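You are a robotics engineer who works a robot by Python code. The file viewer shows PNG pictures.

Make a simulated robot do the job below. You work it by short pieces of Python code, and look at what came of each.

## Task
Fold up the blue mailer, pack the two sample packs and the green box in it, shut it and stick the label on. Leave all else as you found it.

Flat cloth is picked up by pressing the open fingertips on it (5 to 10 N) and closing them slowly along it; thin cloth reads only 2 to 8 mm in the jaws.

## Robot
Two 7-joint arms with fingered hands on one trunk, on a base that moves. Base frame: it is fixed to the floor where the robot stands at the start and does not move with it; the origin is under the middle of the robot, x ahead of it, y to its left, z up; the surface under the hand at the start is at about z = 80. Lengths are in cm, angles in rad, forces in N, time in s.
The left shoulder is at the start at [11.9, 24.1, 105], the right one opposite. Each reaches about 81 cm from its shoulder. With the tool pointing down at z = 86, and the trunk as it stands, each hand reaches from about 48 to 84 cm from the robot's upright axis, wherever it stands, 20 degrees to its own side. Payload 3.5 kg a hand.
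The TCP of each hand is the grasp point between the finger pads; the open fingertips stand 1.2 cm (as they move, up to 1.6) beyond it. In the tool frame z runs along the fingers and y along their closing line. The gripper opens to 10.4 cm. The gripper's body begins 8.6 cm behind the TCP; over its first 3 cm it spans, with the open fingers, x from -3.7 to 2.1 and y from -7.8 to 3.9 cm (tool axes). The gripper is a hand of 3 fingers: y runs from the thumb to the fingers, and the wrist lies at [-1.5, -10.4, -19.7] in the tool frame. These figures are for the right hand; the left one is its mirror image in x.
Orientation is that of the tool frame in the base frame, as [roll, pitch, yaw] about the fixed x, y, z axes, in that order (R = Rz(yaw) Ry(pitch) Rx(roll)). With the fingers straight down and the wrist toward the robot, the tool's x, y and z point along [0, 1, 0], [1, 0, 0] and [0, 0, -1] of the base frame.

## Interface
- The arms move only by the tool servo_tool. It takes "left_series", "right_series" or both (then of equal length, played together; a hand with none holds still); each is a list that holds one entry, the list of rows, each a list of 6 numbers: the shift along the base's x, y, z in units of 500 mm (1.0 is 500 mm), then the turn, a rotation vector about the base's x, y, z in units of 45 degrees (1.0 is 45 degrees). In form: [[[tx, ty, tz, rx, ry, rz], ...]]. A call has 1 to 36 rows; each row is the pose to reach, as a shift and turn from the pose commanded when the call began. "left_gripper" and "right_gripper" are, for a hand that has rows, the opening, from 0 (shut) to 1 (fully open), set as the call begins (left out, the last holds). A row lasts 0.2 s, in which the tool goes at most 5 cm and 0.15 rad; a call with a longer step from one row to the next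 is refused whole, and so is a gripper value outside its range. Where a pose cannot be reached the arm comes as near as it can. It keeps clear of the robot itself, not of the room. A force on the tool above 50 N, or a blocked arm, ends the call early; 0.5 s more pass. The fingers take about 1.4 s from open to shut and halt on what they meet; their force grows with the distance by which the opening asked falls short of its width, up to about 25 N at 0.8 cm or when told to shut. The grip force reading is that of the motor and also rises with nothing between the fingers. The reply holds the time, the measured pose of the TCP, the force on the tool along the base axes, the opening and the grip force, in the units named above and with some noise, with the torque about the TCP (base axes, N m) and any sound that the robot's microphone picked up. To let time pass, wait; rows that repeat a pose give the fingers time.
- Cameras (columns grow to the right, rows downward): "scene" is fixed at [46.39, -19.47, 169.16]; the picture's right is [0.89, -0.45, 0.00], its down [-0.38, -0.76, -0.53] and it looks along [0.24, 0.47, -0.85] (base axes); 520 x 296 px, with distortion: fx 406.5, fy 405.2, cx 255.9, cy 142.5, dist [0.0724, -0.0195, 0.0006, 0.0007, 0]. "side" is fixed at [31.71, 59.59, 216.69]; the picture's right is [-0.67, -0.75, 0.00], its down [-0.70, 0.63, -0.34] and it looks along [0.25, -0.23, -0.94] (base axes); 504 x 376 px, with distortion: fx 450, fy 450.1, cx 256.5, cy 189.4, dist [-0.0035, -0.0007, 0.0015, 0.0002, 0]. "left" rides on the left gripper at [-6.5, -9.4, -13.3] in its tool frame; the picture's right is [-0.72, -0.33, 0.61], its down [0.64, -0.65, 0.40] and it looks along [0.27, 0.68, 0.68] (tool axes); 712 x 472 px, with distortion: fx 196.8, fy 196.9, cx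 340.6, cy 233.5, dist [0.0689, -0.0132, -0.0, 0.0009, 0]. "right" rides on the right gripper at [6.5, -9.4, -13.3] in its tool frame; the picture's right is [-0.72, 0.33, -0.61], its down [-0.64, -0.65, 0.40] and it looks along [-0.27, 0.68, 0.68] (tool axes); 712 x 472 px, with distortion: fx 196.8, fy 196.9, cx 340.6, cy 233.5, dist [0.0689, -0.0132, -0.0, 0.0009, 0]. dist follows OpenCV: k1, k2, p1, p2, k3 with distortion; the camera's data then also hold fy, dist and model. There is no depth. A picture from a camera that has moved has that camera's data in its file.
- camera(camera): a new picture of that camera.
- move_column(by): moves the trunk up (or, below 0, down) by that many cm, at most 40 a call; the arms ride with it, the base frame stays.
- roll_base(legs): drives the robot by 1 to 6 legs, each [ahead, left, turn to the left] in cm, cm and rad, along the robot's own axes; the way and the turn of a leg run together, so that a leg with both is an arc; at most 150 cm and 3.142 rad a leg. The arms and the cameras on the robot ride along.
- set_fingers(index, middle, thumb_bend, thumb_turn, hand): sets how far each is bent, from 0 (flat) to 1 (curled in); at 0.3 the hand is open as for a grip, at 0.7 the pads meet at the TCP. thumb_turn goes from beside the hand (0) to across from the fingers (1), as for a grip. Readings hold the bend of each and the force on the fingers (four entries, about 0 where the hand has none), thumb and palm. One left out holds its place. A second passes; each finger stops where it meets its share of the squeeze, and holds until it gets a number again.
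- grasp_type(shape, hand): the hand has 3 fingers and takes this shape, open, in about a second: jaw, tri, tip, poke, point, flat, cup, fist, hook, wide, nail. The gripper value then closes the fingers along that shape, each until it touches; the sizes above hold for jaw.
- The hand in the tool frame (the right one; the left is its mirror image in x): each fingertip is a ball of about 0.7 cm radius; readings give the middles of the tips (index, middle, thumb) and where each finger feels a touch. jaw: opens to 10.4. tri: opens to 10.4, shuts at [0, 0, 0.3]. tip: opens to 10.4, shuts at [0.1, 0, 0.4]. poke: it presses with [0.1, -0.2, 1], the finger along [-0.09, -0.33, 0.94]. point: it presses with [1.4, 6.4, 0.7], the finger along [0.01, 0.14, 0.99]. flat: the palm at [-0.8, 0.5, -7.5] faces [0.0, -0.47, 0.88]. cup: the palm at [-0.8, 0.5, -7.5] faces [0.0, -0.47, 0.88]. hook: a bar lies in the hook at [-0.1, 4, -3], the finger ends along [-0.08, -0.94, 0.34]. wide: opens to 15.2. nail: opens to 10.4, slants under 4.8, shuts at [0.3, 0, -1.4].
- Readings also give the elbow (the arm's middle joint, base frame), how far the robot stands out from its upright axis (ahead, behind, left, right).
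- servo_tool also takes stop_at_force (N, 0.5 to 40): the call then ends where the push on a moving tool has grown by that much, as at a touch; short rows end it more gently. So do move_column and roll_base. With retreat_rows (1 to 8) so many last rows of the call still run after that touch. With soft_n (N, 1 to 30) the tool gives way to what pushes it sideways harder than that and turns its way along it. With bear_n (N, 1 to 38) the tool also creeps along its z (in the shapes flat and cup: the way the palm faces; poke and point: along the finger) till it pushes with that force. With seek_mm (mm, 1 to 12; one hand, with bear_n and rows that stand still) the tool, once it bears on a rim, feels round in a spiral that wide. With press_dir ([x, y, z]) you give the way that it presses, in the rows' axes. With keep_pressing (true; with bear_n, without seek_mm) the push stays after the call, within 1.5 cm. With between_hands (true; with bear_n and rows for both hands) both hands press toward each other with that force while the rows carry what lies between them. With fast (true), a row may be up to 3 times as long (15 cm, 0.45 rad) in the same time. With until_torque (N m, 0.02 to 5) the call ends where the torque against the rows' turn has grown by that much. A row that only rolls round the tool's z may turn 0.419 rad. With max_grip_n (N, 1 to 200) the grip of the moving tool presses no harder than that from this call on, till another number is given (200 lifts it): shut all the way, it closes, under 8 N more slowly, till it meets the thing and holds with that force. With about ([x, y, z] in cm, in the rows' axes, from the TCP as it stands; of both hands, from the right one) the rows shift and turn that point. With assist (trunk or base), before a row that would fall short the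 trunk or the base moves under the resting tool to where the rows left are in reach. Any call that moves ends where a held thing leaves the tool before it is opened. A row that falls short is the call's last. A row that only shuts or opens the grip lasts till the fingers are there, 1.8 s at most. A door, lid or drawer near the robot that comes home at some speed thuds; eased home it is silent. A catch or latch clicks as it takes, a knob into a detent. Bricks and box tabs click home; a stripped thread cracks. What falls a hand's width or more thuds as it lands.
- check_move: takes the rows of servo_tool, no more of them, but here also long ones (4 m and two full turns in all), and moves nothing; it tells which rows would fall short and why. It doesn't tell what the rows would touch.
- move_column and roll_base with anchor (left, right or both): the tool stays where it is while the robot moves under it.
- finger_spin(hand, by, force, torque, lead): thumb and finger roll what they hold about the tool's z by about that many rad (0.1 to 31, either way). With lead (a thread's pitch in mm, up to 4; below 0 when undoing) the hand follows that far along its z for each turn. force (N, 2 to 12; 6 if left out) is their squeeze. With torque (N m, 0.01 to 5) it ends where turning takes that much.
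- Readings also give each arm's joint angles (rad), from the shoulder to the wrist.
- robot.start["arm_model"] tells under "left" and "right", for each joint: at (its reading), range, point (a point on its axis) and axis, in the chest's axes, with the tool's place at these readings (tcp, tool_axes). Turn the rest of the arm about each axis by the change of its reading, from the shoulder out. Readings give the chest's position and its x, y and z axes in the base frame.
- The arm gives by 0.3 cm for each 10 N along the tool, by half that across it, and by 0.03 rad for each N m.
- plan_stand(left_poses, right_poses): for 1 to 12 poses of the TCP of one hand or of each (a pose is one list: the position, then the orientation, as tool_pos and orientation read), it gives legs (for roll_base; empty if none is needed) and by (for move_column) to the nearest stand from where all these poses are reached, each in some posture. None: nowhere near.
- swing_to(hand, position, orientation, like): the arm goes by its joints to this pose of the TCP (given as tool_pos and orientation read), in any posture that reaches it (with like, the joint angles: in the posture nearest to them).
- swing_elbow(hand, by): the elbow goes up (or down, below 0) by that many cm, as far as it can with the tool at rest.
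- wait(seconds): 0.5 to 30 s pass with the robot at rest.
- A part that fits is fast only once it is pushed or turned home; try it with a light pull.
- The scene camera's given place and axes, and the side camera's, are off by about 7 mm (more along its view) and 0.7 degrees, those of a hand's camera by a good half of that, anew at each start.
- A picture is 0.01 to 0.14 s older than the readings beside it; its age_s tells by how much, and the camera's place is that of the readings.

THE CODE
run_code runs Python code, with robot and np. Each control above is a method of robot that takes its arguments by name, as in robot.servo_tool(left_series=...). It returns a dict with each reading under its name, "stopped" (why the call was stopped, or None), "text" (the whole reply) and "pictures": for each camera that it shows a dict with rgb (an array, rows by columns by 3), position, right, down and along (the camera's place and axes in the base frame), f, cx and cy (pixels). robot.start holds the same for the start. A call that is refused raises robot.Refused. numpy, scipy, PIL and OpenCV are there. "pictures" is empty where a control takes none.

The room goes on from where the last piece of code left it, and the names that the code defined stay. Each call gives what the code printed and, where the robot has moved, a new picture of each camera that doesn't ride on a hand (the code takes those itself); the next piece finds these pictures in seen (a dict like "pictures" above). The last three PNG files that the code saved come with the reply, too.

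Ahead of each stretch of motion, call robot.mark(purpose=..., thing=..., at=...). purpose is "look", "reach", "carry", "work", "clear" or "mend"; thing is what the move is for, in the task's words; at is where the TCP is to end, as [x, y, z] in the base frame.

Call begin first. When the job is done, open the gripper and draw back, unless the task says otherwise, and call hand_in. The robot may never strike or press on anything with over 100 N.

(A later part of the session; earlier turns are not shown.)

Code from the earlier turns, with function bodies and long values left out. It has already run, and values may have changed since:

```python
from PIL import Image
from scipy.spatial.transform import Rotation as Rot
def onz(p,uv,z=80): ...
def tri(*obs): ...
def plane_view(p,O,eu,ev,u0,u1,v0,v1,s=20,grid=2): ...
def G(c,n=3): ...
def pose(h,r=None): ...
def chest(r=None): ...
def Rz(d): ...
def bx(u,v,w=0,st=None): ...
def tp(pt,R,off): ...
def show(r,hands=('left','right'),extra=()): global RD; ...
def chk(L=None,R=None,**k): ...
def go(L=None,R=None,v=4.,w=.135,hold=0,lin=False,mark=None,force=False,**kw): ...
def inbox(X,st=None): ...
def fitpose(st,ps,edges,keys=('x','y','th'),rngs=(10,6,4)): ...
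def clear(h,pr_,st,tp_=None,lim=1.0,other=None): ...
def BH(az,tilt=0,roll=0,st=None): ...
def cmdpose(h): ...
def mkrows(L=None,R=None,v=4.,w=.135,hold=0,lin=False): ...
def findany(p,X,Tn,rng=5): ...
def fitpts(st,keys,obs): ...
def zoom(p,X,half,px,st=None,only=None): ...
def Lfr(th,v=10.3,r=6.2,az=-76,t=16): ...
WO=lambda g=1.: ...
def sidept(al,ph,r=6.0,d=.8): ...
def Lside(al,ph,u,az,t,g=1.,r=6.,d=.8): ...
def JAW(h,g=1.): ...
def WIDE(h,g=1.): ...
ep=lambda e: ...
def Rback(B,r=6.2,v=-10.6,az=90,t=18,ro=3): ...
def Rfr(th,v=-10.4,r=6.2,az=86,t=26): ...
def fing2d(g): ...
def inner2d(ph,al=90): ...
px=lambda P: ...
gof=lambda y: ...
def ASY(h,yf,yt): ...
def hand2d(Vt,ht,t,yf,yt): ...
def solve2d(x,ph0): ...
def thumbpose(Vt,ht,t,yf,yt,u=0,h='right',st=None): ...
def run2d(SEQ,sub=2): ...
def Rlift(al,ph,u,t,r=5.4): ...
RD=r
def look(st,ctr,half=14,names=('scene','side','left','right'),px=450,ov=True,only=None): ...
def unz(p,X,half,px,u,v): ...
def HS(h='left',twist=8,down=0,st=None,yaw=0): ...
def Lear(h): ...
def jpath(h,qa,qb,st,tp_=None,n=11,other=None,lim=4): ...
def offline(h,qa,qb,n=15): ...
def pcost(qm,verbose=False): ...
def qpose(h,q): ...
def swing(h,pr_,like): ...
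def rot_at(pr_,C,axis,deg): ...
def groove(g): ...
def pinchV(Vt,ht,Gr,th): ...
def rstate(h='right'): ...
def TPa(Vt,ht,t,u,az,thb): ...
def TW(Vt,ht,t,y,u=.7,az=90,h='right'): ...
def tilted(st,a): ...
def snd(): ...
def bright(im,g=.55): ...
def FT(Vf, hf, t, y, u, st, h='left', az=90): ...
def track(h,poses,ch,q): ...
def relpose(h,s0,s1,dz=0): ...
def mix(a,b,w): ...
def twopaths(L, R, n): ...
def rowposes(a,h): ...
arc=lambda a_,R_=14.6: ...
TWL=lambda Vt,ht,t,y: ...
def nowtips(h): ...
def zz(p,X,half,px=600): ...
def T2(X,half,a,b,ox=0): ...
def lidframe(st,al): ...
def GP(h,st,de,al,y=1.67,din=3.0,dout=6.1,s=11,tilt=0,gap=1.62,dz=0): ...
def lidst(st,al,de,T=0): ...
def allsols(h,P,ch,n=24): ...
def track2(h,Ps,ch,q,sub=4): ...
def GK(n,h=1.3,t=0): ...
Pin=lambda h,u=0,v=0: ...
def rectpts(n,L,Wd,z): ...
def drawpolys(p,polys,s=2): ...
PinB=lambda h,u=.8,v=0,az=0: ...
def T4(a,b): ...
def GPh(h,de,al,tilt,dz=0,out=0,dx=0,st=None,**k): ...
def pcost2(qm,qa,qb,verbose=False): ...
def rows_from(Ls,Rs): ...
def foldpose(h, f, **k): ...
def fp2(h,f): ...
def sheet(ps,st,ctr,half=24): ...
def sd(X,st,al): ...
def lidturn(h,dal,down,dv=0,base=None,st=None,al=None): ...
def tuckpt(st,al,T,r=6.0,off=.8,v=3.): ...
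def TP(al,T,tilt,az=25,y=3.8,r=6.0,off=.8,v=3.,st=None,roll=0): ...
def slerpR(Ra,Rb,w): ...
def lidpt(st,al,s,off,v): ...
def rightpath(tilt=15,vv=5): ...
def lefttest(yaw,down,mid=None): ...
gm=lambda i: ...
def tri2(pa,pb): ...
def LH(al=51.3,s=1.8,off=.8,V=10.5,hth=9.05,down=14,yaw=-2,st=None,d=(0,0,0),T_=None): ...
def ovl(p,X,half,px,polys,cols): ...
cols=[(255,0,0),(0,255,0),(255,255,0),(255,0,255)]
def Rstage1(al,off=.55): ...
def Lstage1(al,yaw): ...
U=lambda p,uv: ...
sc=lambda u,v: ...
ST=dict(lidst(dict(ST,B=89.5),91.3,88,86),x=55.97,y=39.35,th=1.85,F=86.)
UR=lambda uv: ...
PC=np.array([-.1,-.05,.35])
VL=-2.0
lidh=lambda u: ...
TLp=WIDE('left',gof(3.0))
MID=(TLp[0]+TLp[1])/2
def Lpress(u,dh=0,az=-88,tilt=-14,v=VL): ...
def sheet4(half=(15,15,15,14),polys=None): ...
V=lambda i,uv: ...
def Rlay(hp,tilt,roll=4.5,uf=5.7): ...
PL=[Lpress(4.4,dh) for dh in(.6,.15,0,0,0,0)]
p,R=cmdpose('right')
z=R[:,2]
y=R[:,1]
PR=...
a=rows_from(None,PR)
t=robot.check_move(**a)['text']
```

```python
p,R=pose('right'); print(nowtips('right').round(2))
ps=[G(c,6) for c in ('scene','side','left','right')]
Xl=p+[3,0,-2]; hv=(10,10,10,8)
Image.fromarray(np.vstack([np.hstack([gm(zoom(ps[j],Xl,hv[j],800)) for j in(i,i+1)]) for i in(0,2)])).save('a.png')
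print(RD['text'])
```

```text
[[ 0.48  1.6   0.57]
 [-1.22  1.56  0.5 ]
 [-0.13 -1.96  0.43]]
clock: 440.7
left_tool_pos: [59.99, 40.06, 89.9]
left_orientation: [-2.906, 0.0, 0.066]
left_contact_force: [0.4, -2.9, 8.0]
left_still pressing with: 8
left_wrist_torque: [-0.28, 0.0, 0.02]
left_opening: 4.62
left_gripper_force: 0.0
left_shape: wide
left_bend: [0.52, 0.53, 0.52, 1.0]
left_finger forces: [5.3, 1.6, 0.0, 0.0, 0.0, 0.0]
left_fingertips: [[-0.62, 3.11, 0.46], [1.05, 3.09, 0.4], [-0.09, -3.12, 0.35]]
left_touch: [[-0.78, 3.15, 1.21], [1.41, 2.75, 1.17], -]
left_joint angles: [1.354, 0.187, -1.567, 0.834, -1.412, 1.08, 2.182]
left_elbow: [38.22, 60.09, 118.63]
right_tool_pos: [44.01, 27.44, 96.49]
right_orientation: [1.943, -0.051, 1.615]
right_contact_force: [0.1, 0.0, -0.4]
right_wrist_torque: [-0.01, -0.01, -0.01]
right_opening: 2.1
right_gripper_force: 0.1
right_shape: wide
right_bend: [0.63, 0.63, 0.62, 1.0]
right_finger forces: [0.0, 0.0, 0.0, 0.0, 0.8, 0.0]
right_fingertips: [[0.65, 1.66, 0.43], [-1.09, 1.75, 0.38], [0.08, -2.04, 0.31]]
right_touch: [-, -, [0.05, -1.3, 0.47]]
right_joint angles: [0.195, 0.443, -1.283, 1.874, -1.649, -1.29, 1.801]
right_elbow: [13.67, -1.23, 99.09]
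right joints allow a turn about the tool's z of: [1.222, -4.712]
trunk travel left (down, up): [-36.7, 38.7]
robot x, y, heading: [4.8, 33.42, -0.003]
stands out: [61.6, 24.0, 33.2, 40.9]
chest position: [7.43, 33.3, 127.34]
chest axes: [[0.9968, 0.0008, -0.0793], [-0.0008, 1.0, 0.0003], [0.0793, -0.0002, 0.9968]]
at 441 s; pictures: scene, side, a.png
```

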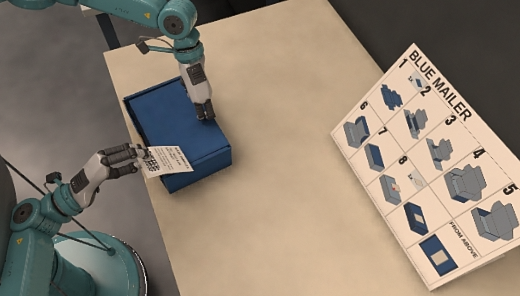

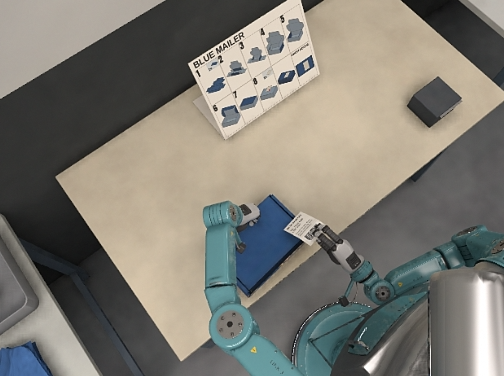

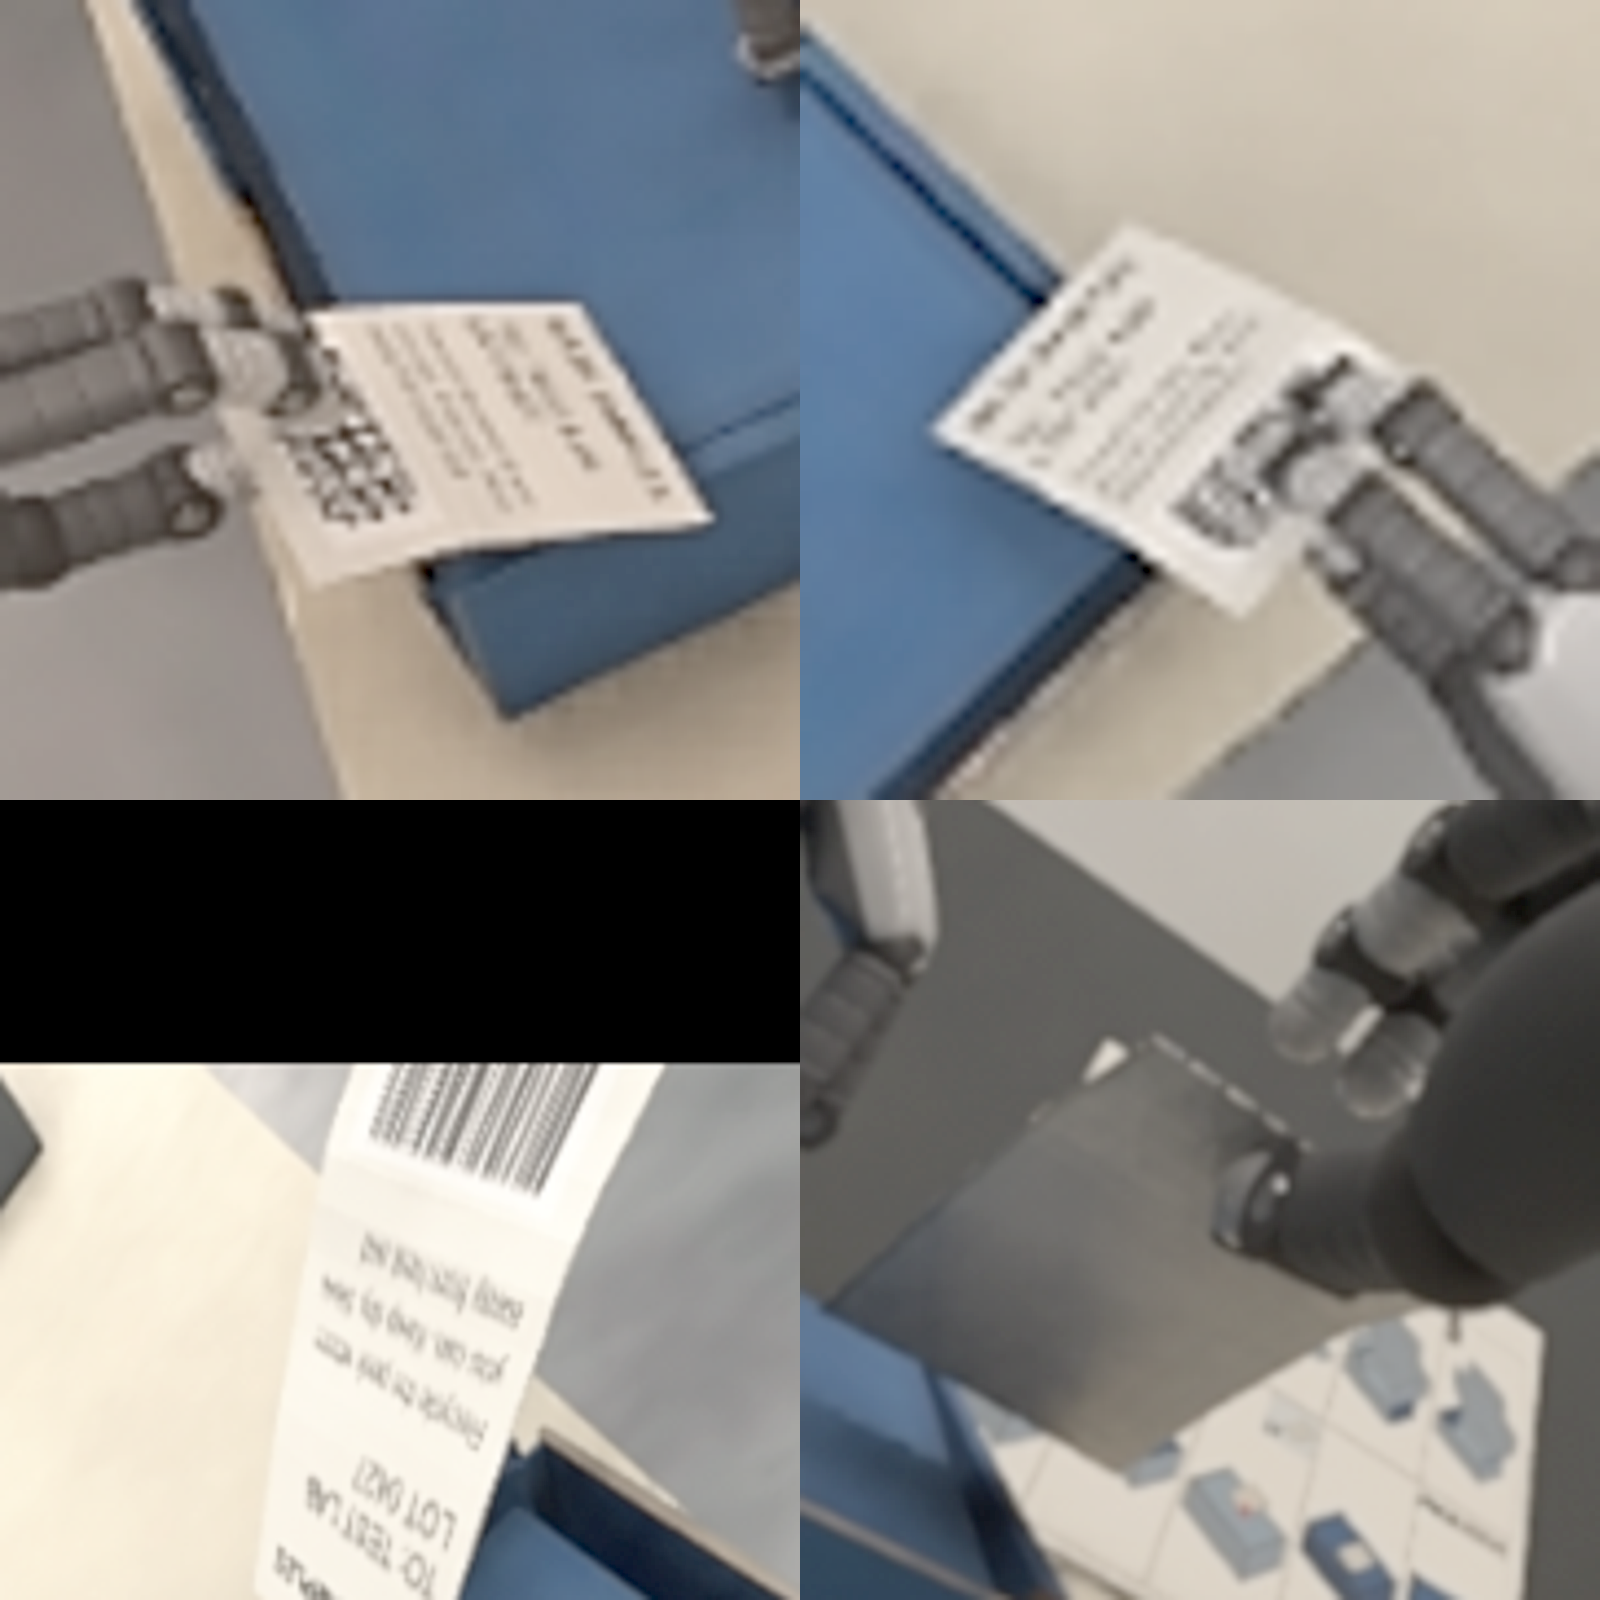

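```python
p,R=pose('right'); TH=nowtips('right')[2]; V=lambda i,uv:(ps[i],unz(ps[i],Xl,hv[i],800,*uv)); LT={}
for k,o in {'FL':[(0,(584,303)),(1,(128,433)),(3,(28,507))],'FR':[(0,(714,519)),(1,(328,223)),(3,(321,673))],'NL':[(1,(443,618)),(3,(352,238))]}.items():
    X,e=tri(*[V(*x) for x in o]); LT[k]=(X-p)@R-TH; print(k,X.round(2),'rel. thumb, tool axes',LT[k].round(2),np.round(e,2))
# profile of the label's left edge: rays of the right and left cameras onto the plane of that edge
A_=p+R@(LT['NL']+TH); Bq=p+R@(LT['FL']+TH); eh=Bq-A_; eh[2]=0; eh/=np.linalg.norm(eh)
print('heading',np.degrees(np.arctan2(eh[1],eh[0])))
s4=fitpose(dict(ST,x=54.,y=39.4,z=80.2),ps,[('B',2),('SR',0),('SR',2),('SR',3),('SL',3),('SL',1),('SR',1),('F',2)],keys=('x','y','th'),rngs=(10,6,4))
```

```text
FL [52.11 31.65 89.32] rel. thumb, tool axes [ 3.6  -1.88  9.96] [0.14 0.16 0.09]
FR [52.77 24.11 89.31] rel. thumb, tool axes [-3.94 -1.41 10.13] [0.08 0.09 0.03]
NL [42.71 30.75 95.66] rel. thumb, tool axes [ 3.44  0.61 -1.14] [0.14 0.14]
heading 5.4689684342802884
n [35, 11, 16, 8] med 0.68 {'x': 53.74, 'y': 39.09, 'z': 80.2, 'th': 2.47, 'F': 86.0, 'B': 89.5, 'LID': 91.80000000000001, 'DL': 88, 'BL': 90, 'FL': 90, 'SL': 90, 'PL': 90, 'IL': 90, 'BR': 90, 'FR': 90, 'SR': 90, 'PR': 90, 'IR': 90, 'DR': 88, 'T': 86}
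at 441 s; pictures: scene, side
```

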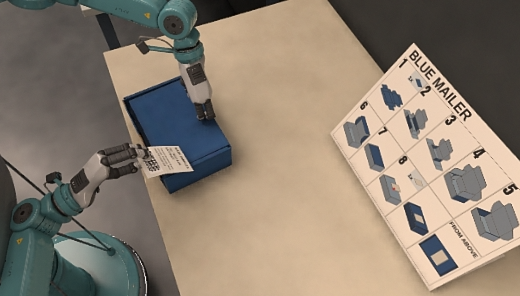

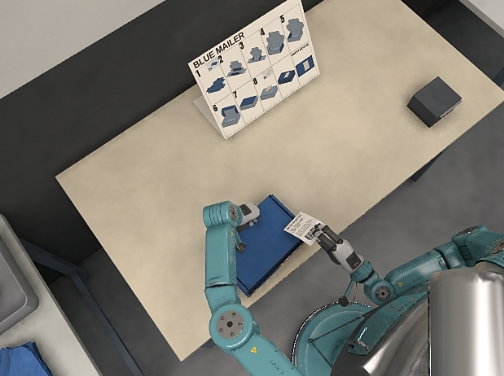

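```python
ez=np.array([0,0,1.])
ims=[gm(plane_view(ps[i],A_,ez,-eh,-8,2,-12,2,s=55,grid=1)) for i in(3,2)]
A2=A_+p*0+(R@(LT['FR']-LT['FL']))
ims.append(gm(plane_view(ps[0],A2,ez,-eh,-8,2,-12,2,s=55,grid=1)))
SB=dict(s4,z=80.1)
q=np.array([bx(u,v,lidh(u),SB) for u,v in((8.2,11.8),(8.2,-11.8),(-7.6,-11.8),(-7.6,11.8))])
ims.append(np.pad(ovl(ps[0],bx(0,0,7,SB),17,550,[q],cols),((0,0),(0,220),(0,0))))
Image.fromarray(np.vstack([np.hstack(ims[:2]),np.hstack(ims[2:])])).save('a.png')
```

```text
at 441 s; pictures: a.png
```

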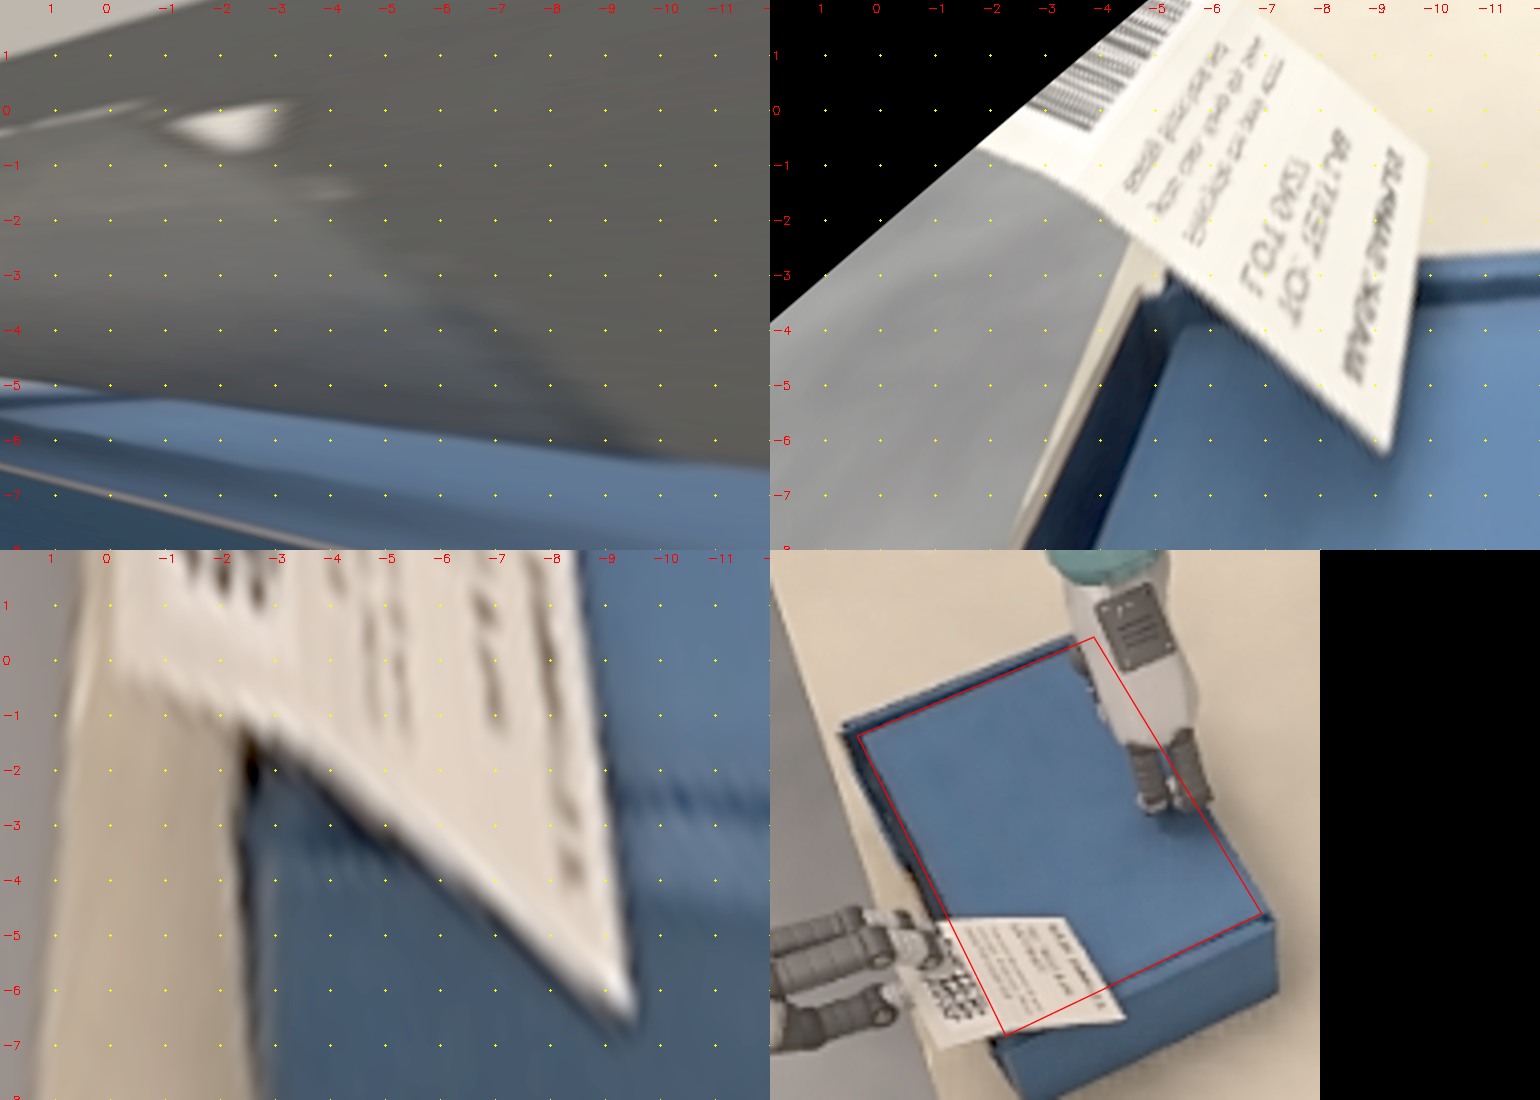

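```python
ST=dict(SB,y=39.02); p,R=pose('right'); pc,Rc=cmdpose('right')
THn=np.array([0,-2.0,.36])   # thumb centre, tool frame, at this opening
FLw,FRw=p+R@(LT['FL']+TH),p+R@(LT['FR']+TH); ax=(FLw-FRw)/np.linalg.norm(FLw-FRw); evb=Rz(ST['th'])[:,1]
Q=Rot.from_rotvec(np.cross(ax,evb)).as_matrix(); Ral=Q@R; print('align turn',np.degrees(np.cross(ax,evb)).round(1))
th=p+R@TH; cen=(FLw+FRw)/2; dv=(Q@(cen-th))@evb; dvn=(Q@R@LT['NL'])@evb-3.8; print('label centre - thumb along v: far %.2f near %.2f'%(dv,dvn))
beta0=-np.degrees(np.arcsin(Ral[2,2])); print(beta0, (Q@(cen-th))@Rz(ST['th']))
def RJ(uJ,hJ,beta,dvv=0):
    b=np.radians(beta); Rr=Rot.from_rotvec(evb*np.radians(beta-beta0)).as_matrix()@Ral
    T=bx(uJ-1.5*np.cos(b)-.6*np.sin(b),VL-(dv+dvn)/2+dvv,lidh(uJ)+hJ+1.5*np.sin(b)-.6*np.cos(b),ST); return tp(T,Rr,THn)
def Lpress(u,dh=0,az=-88,tilt=-14,v=VL,roll=0): return tp(bx(u,v,lidh(u)+.78+dh,ST),BH(az,tilt,roll,ST),MID)
TR=WIDE('right',gof(1.8))
Fin=RJ(-2.85,.35,56)
for u,az,roll in((4.2,-88,0),(3.0,-88,0),(3.0,-88,-12),(3.0,-88,12),(2.2,-88,-12)):
    P=Lpress(u,0,az,roll=roll); print(u,az,roll,'z',P[1][:,2].round(2),clear('left',P,dict(ST,z=80.3),TLp,lim=1.5,other=Fin+(TR,)))
print(clear('right',Fin,dict(ST,z=80.0),TR,lim=1.5))
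print(track2('right',[pose('right'),RJ(-.9,7,21),RJ(-.9,5.3,21),RJ(-2.4,2,40),Fin,RJ(-6,.35,56)],chest(),np.array(RD['right_joint angles']))[0])
chk(R=[RJ(-.9,7,21),RJ(-.9,5.3,21),RJ(-2.4,2,40),Fin,RJ(-6,.35,56),RJ(-9,4,56)])
```

```text
align turn [-0.1 -0.  -2.5]
label centre - thumb along v: far -0.30 near -0.38
21.296435531389548 [ 8.75 -0.3  -5.19]
4.2 -88 0 z [-0.02  0.24 -0.97] {'LID:index': 0.0, 'LID:middle': -0.0, 'table:thumb': -0.1, 'table:palm': -2.0, 'table:wrist': -5.0, 'table:cam': -2.7, 'HAND:index': 2.2, 'HAND:palm': 2.5}
3.0 -88 0 z [-0.02  0.24 -0.97] {'LID:index': 0.0, 'LID:middle': -0.0, 'table:thumb': 0.4, 'table:palm': -1.6, 'table:wrist': -5.5, 'table:cam': -2.2, 'HAND:index': 1.1, 'HAND:thumb': 2.2, 'HAND:palm': 1.4}
3.0 -88 -12 z [-0.22  0.23 -0.95] {'LID:index': 0.2, 'LID:middle': -0.2, 'table:thumb': -0.4, 'table:palm': -2.6, 'table:wrist': -4.1, 'table:cam': -3.6, 'HAND:index': 2.1}
3.0 -88 12 z [ 0.18  0.26 -0.95] {'LID:index': -0.2, 'LID:middle': 0.1, 'LID:thumb': 1.5, 'table:thumb': 1.3, 'table:palm': -0.4, 'table:wrist': -5.7, 'table:cam': -0.4, 'HAND:index': -0.5, 'HAND:middle': 1.9, 'HAND:thumb': 0.6, 'HAND:palm': -0.4}
2.2 -88 -12 z [-0.22  0.23 -0.95] {'LID:index': 0.2, 'LID:middle': -0.2, 'table:thumb': -0.1, 'table:palm': -2.3, 'table:wrist': -4.4, 'table:cam': -3.3, 'HAND:index': 1.3, 'HAND:thumb': 3.0, 'HAND:palm': 2.4}
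{'LID:thumb': 0.9}
['0.64(j4)', '0.45(j2)', '0.44(j2)', '0.44(j2)', '0.43(j2)', '0.44(j2)']
13 rows: every row is in reach
right fingertips at the last pose, as now bent (base frame): [[46.6, 37.4, 94.5], [46.5, 35.7, 94.5], [43.5, 36.9, 92.5]]
at 441 s; pictures: scene, side
```

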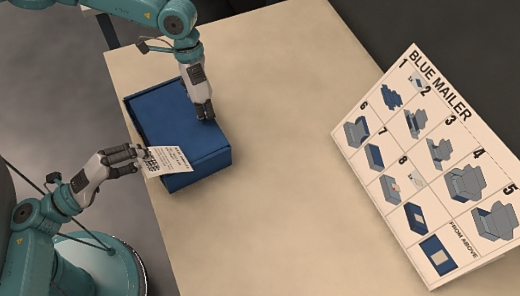

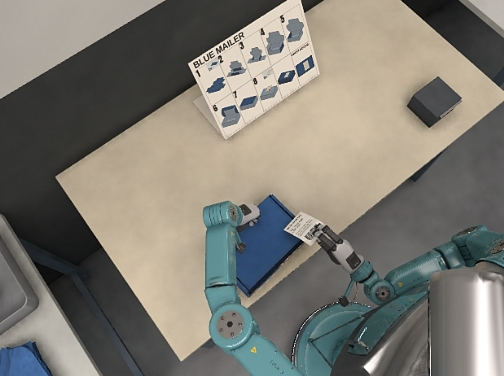

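```python
FEt=THn+(LT['FL']+LT['FR'])/2
pl0,Rl0=cmdpose('left'); pr0,Rr0=cmdpose('right'); Up=RJ(-.95,6.6,21.3)
Rw=[(pr0+[1.5,2,.9],slerpR(Rr0,Up[1],.3)),(Up[0]+[-1,-2,1.1],Up[1]),Up]
Lw=[(pl0+[0,.3,2],Rl0),Lpress(5.2,5.5,v=1.5)]
a=mkrows(Lw,Rw,v=2.2)
for A,B in zip(rowposes(a,'left'),rowposes(a,'right')): print(inbox(A[0]+A[1]@MID,ST).round(1),'label edge',inbox(B[0]+B[1]@FEt,ST).round(1),{k:v for k,v in clear('right',B,dict(ST,z=80.5),TR,lim=2,other=A+(TLp,)).items() if 'table' not in k})
r=go(L=Lw,R=Rw,v=2.2,mark=('mend','label',Fin[0]))
ps=[G(c,4) for c in ('scene','side','left','right')]
TGT=np.array([bx(u,VL+v,lidh(u),ST) for u,v in((5.7,3.8),(5.7,-3.8),(-5.7,-3.8),(-5.7,3.8))])
LIDQ=np.array([bx(u,v,lidh(u),ST) for u,v in((8.2,11.8),(8.2,-11.8),(-7.6,-11.8),(-7.6,11.8))]); Xc=bx(0,-1,9,ST)
sheet4()
```

```text
[ 6.7 -1.7  8.8] label edge [ -1.2 -10.5   9.5] {}
[ 6.7 -1.5  9.8] label edge [-0.1 -9.2 10. ] {}
[ 6.7 -1.3 10.8] label edge [ 1.2 -8.  10.1] {}
[ 6.5 -0.8 11.7] label edge [ 2.5 -6.8 10.1] {}
[ 6.2 -0.3 12.5] label edge [ 3.8 -5.5 10.1] {}
[ 5.8  0.4 13.2] label edge [ 5.  -4.1 10.1] {}
[ 5.4  1.1 13.8] label edge [ 5.8 -2.6  9.5] {}
[ 5.2  1.5 14.1] label edge [ 6.2 -2.   9. ] {}
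t=443.1 stopped=None
 left p=[58.27, 43.55, 95.16] F=[-0.5, 0.2, 0.3] T=[0.0, -0.01, -0.01] open=4.51 ff=[0.0, 0.0, 0.1, 0.0, 0.0, 0.0] q=[ 1.45  0.39 -1.57  1.16 -1.43  1.14  2.35]
 right p=[51.8, 37.03, 96.3] F=[-0.2, 0.7, 0.0] T=[0.0, 0.02, -0.01] open=2.10 ff=[0.0, 0.1, 0.0, 0.0, 0.7, 0.1] q=[ 0.37  0.06 -1.24  1.44 -1.6  -1.26  1.8 ]
  right_touch: [None, None, [0.03, -1.18, 0.33]]
  left joints allow a turn about the tool's z of: [0.524, -0.349]
  right joints allow a turn about the tool's z of: [0.349, -4.538]
at 443 s; pictures: scene, side, a.png
```

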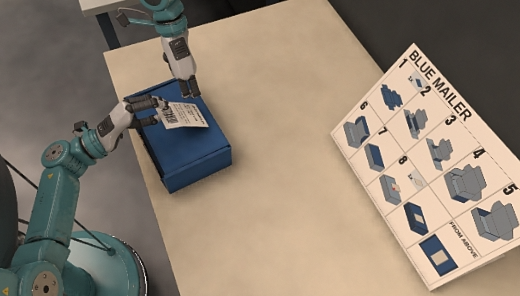

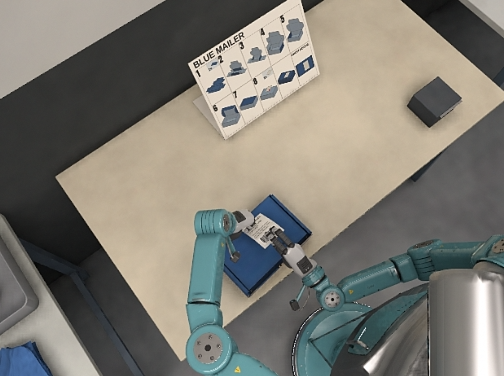

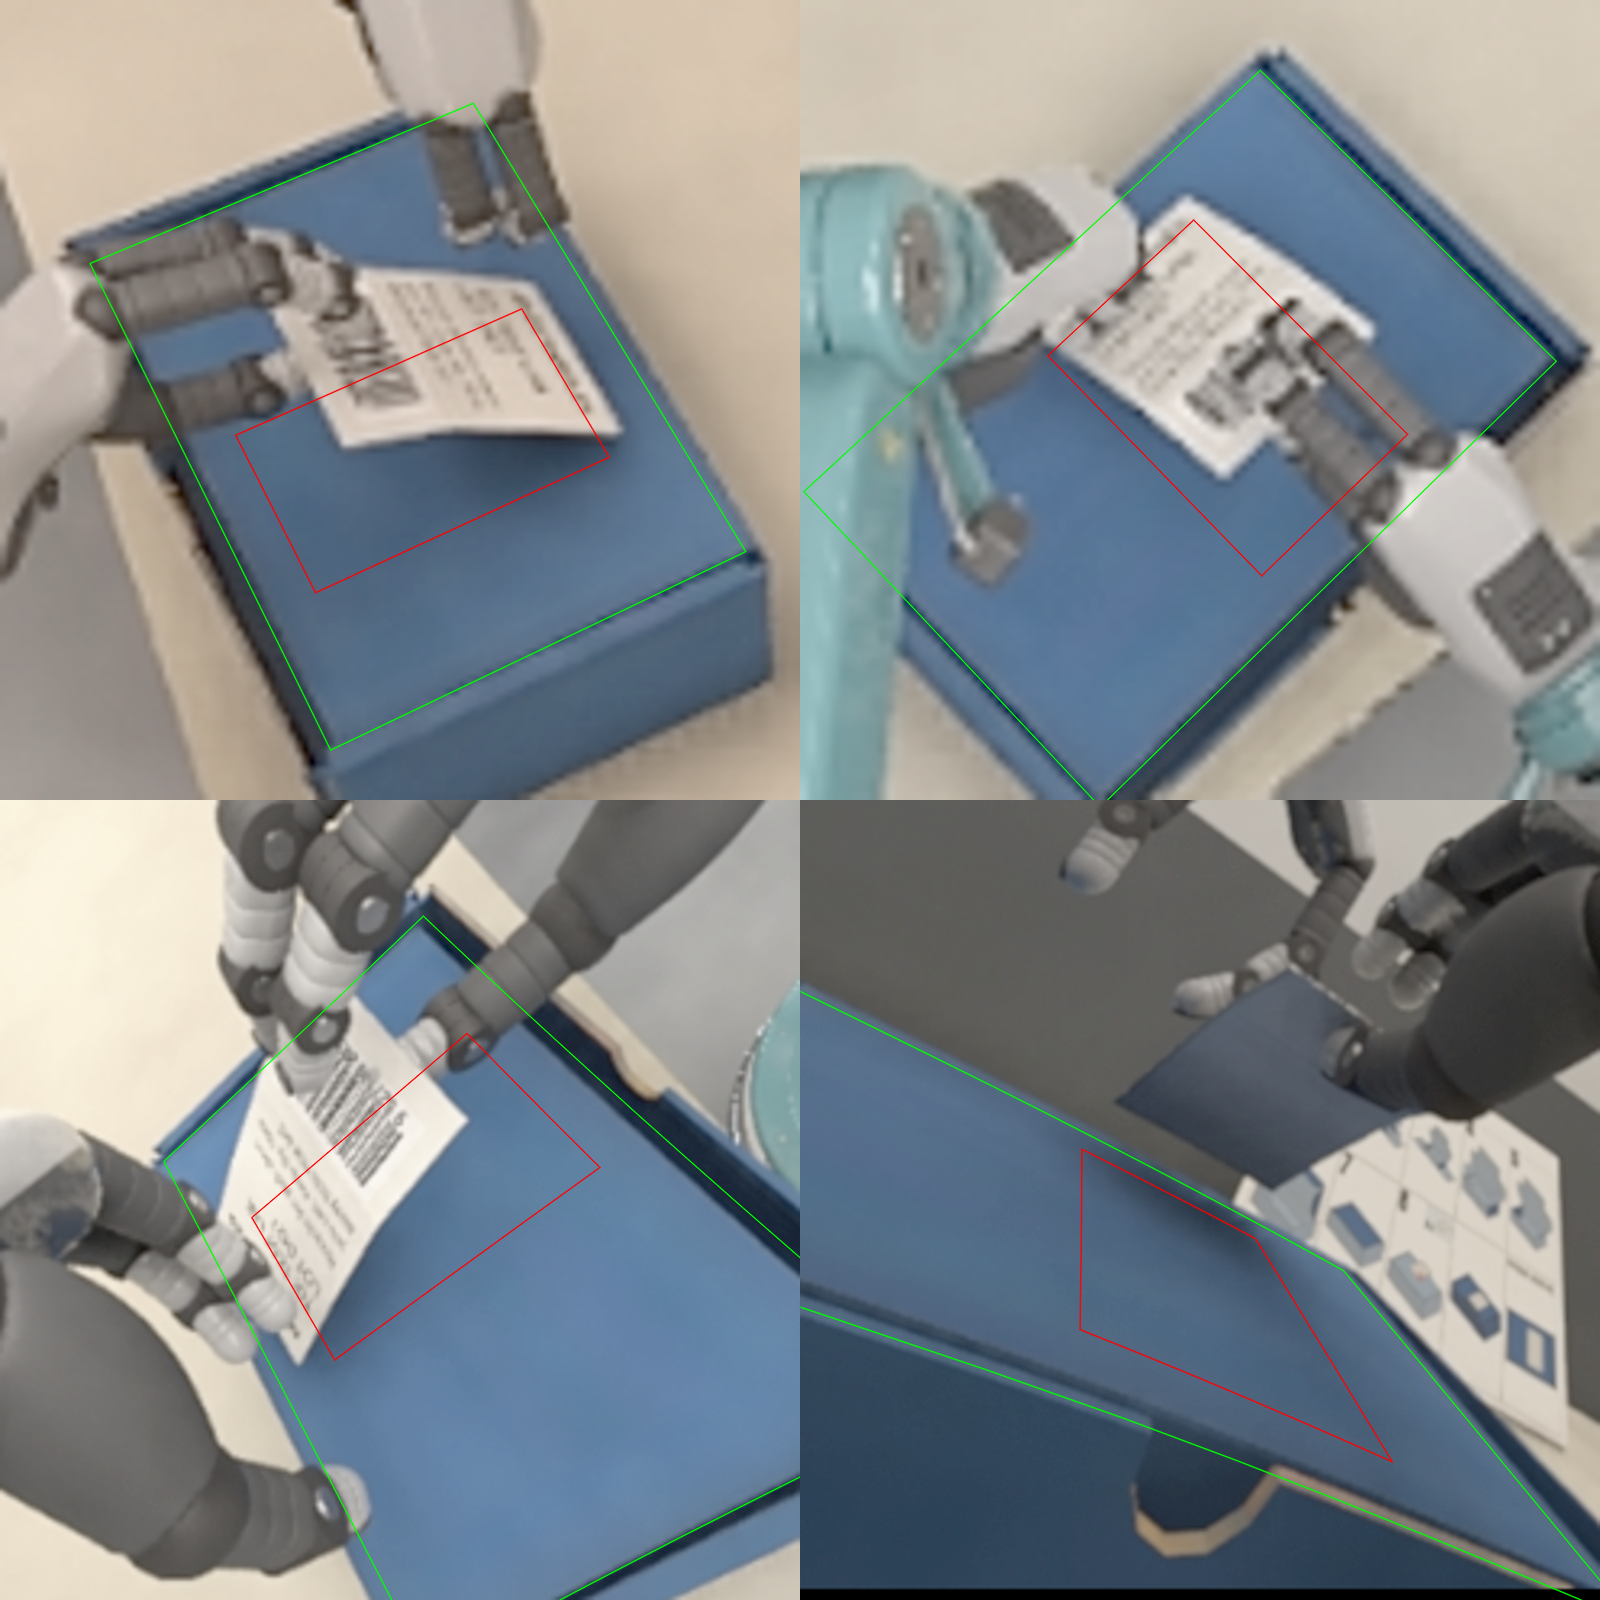

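```python
hJs=[5.9,5.3,4.4,3.5,2.6,1.8,1.15,.65,.35]; bs=[21.3,21.5,24,29,35,42,48,53,56]; chd=[9.2,8.9,8.8,8.7,8.65,8.62,8.62,8.64,8.66]
PR=[RJ(5.72-np.sqrt(c*c-h*h),h,b) for h,b,c in zip(hJs,bs,chd)]
PL=[Lpress(u,dh,v=v) for u,dh,v in((5.2,5.4,1.2),(5.2,5.1,.8),(5.1,4.7,.2),(4.9,4.1,-.4),(4.7,3.4,-1),(4.4,2.7,-1.5),(4.1,2.1,-1.8),(3.8,1.5,-2),(3.6,1.1,-2))]
for A,B in zip(PL,PR): print(inbox(B[0]+B[1]@THn,ST).round(1),{k:v for k,v in clear('right',B,dict(ST,z=80.),TR,lim=1.5,other=A+(TLp,)).items() if 'table' not in k})
a=rows_from(PL,PR); t=robot.check_move(**a)['text']; assert 'short' not in t
r=show(robot.servo_tool(**a)); snd()
ps=[G(c,4) for c in ('scene','side','left','right')]; sheet4((13,13,12,11))
```

```text
[-3.  -1.7 13.5] {}
[-3.  -1.7 12.9] {}
[-3.5 -1.7 12.1] {}
[-3.8 -1.7 11.3] {}
[-4.1 -1.7 10.5] {}
[-4.2 -1.7  9.9] {}
[-4.3 -1.7  9.4] {'LID:thumb': 1.5, 'HAND:middle': 3.0}
[-4.3 -1.7  9.1] {'LID:thumb': 1.1, 'HAND:index': 3.0, 'HAND:middle': 2.4}
[-4.3 -1.7  8.8] {'LID:thumb': 0.9, 'HAND:index': 2.7, 'HAND:middle': 1.9}
left 9 rows, max step 0.9 cm 0.009 rad
right 9 rows, max step 0.9 cm 0.122 rad
t=445.5 stopped=None
 left p=[56.99, 39.77, 90.68] F=[0.2, -0.3, 0.0] T=[0.03, 0.03, -0.01] open=4.51 ff=[0.0, 0.1, 0.0, 0.0, 0.1, 0.0] q=[ 1.37  0.3  -1.61  1.13 -1.48  1.04  2.39]
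 right p=[51.02, 37.15, 90.5] F=[-0.1, 0.3, 0.5] T=[0.0, -0.02, -0.01] open=2.27 ff=[0.1, 0.0, 0.1, 0.0, 0.5, 0.1] q=[ 0.3   0.   -1.04  1.67 -0.92 -1.19  1.21]
  right_touch: [None, None, [0.09, -1.36, 0.07]]
  left joints allow a turn about the tool's z of: [0.524, -0.349]
  right joints allow a turn about the tool's z of: [0.175, -3.491]
sound: []
at 446 s; pictures: scene, side, a.png
```

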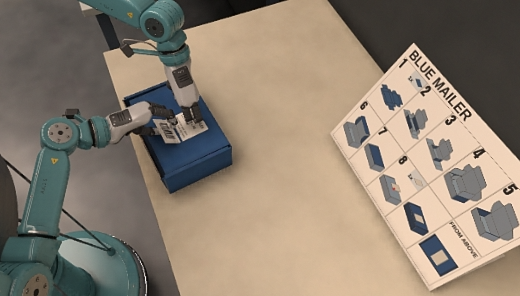

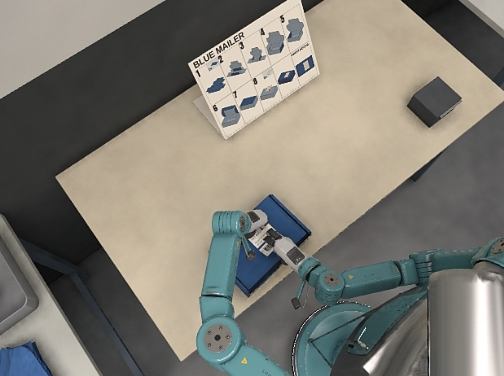

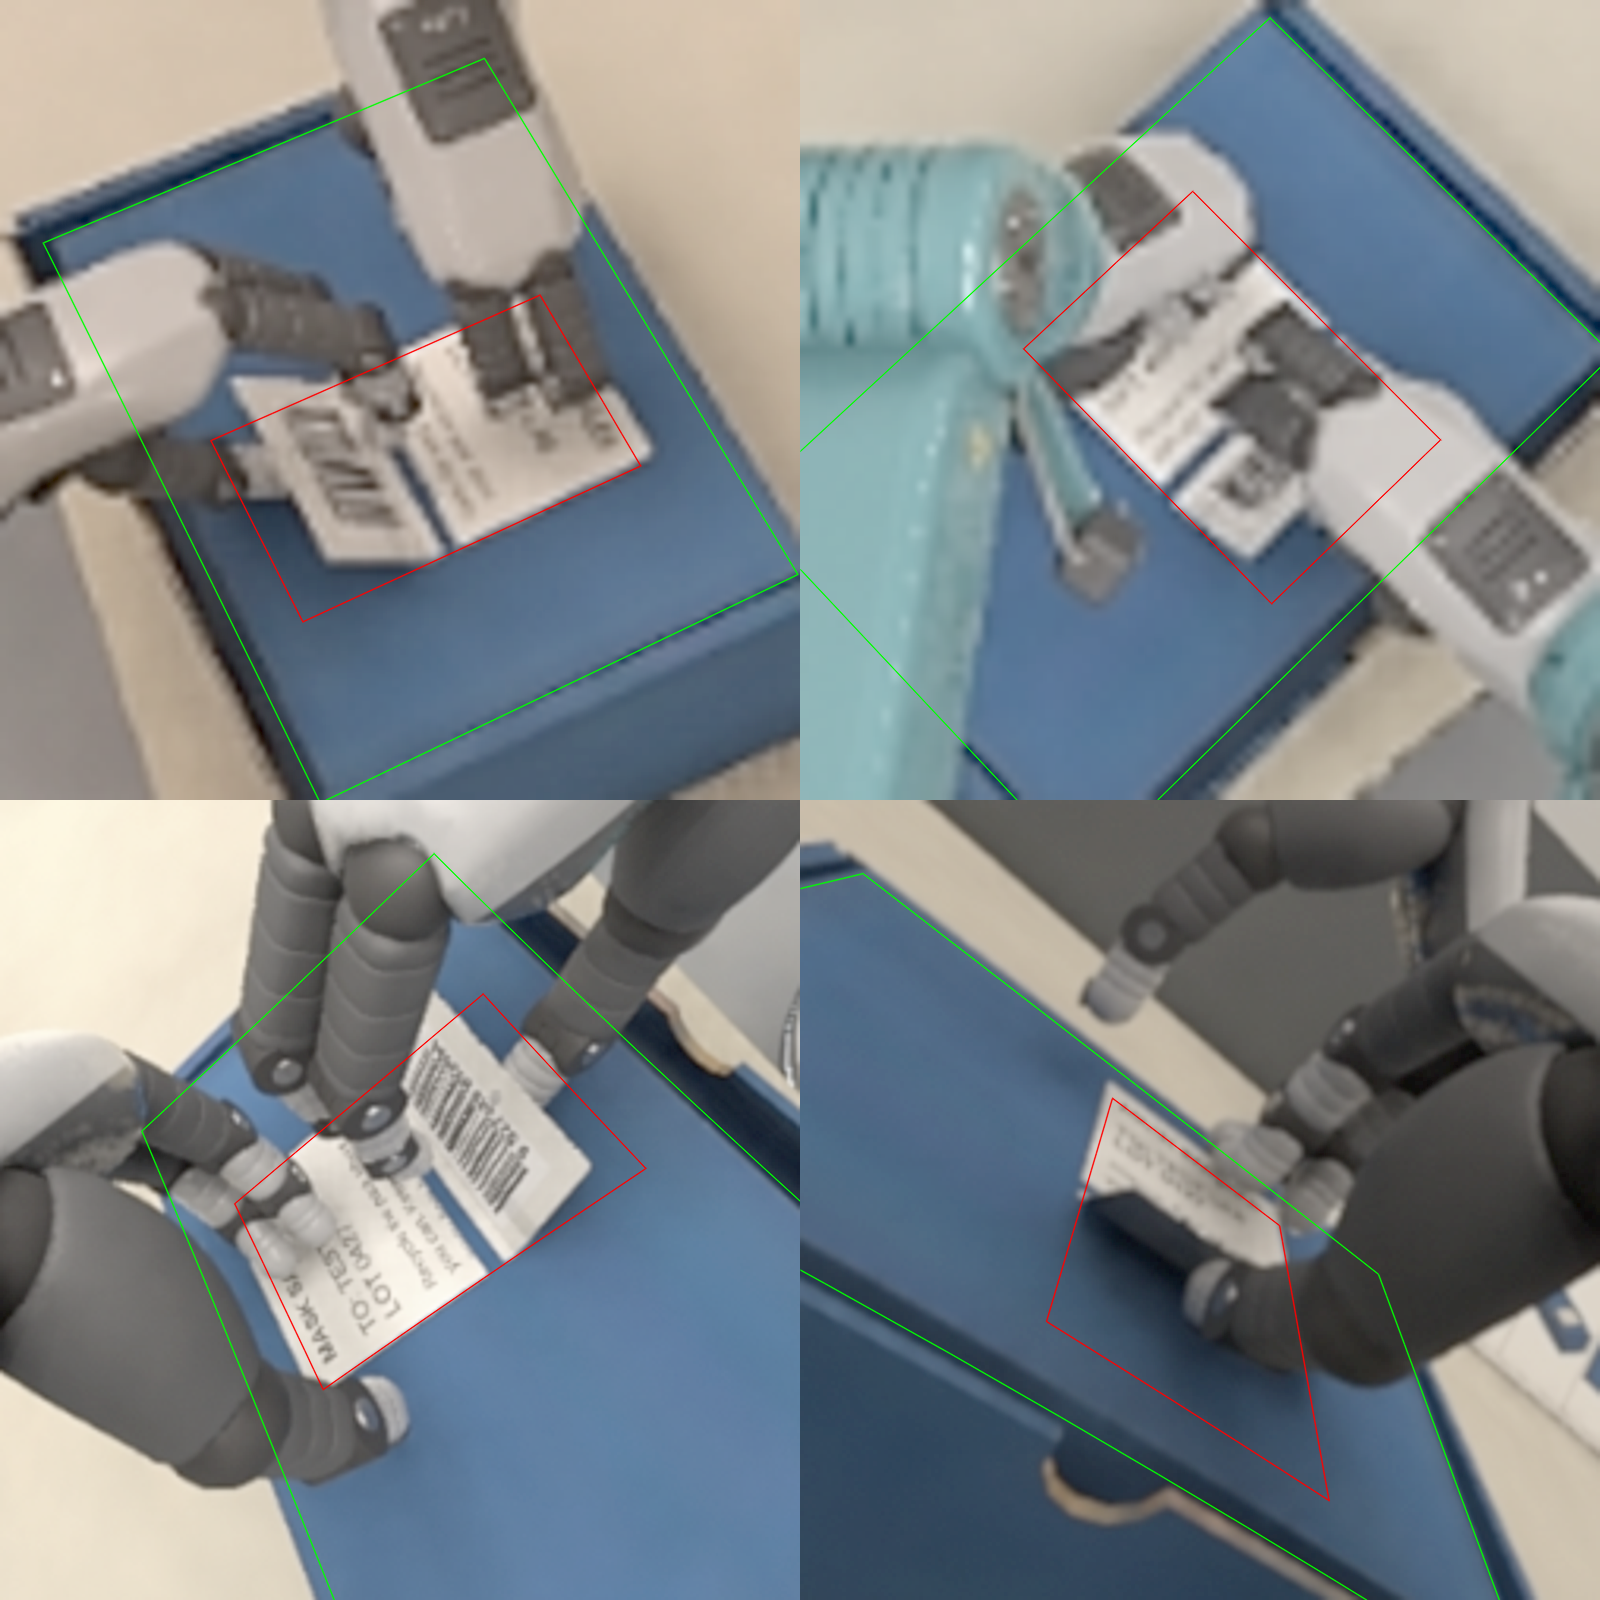

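```python
hv=(13,13,12,11); V=lambda i,uv:(ps[i],unz(ps[i],Xc,hv[i],800,*uv))
for k,o in {'NL':[(0,(229,379)),(1,(451,559)),(2,(593,365))],'band near L':[(1,(377,494)),(2,(506,463))],'band far L':[(1,(364,483)),(2,(489,474))],'FL':[(2,(323,588)),(3,(309,281))]}.items():
    X,e=tri(*[V(*x) for x in o]); print(k,inbox(X,ST).round(2),np.round(e,2))
for k,uv in(('FR',(653,455)),('band far R',(455,548)),('band near R',(440,555))):
    print(k,inbox(onz(*V(0,uv),80.1+7.75).ravel(),ST).round(2))
p,R=pose('right'); print(inbox(p+R@nowtips('right')[2],ST).round(2),inbox(p+R@np.array(RD['right_touch'][2]),ST).round(2))
O=bx(0,0,7.7,ST); Qb=Rz(ST['th'])
Image.fromarray(np.hstack([plane_view(ps[2],O,Qb[:,0],Qb[:,1],-7,7,-7,4,s=60,grid=1),gm(plane_view(ps[2],bx(0,1.8,0,ST),[0,0,1.],Qb[:,0],3,17,-7,7,s=60,grid=1))])).save('a.png')
```

```text
NL [-4.59  1.71 10.18] [0.09 0.02 0.09]
band near L [-0.77  1.07  4.71] [0.08 0.08]
band far L [-0.24  1.19  5.22] [0.03 0.03]
FL [5.37 2.11 8.33] [0.18 0.18]
FR [ 6.23 -5.62  7.75]
band far R [-0.61 -5.78  7.75]
band near R [-1.12 -5.79  7.75]
[-4.21 -1.64  9.  ] [-3.88 -1.58  9.59]
at 446 s; pictures: scene, side, a.png
```

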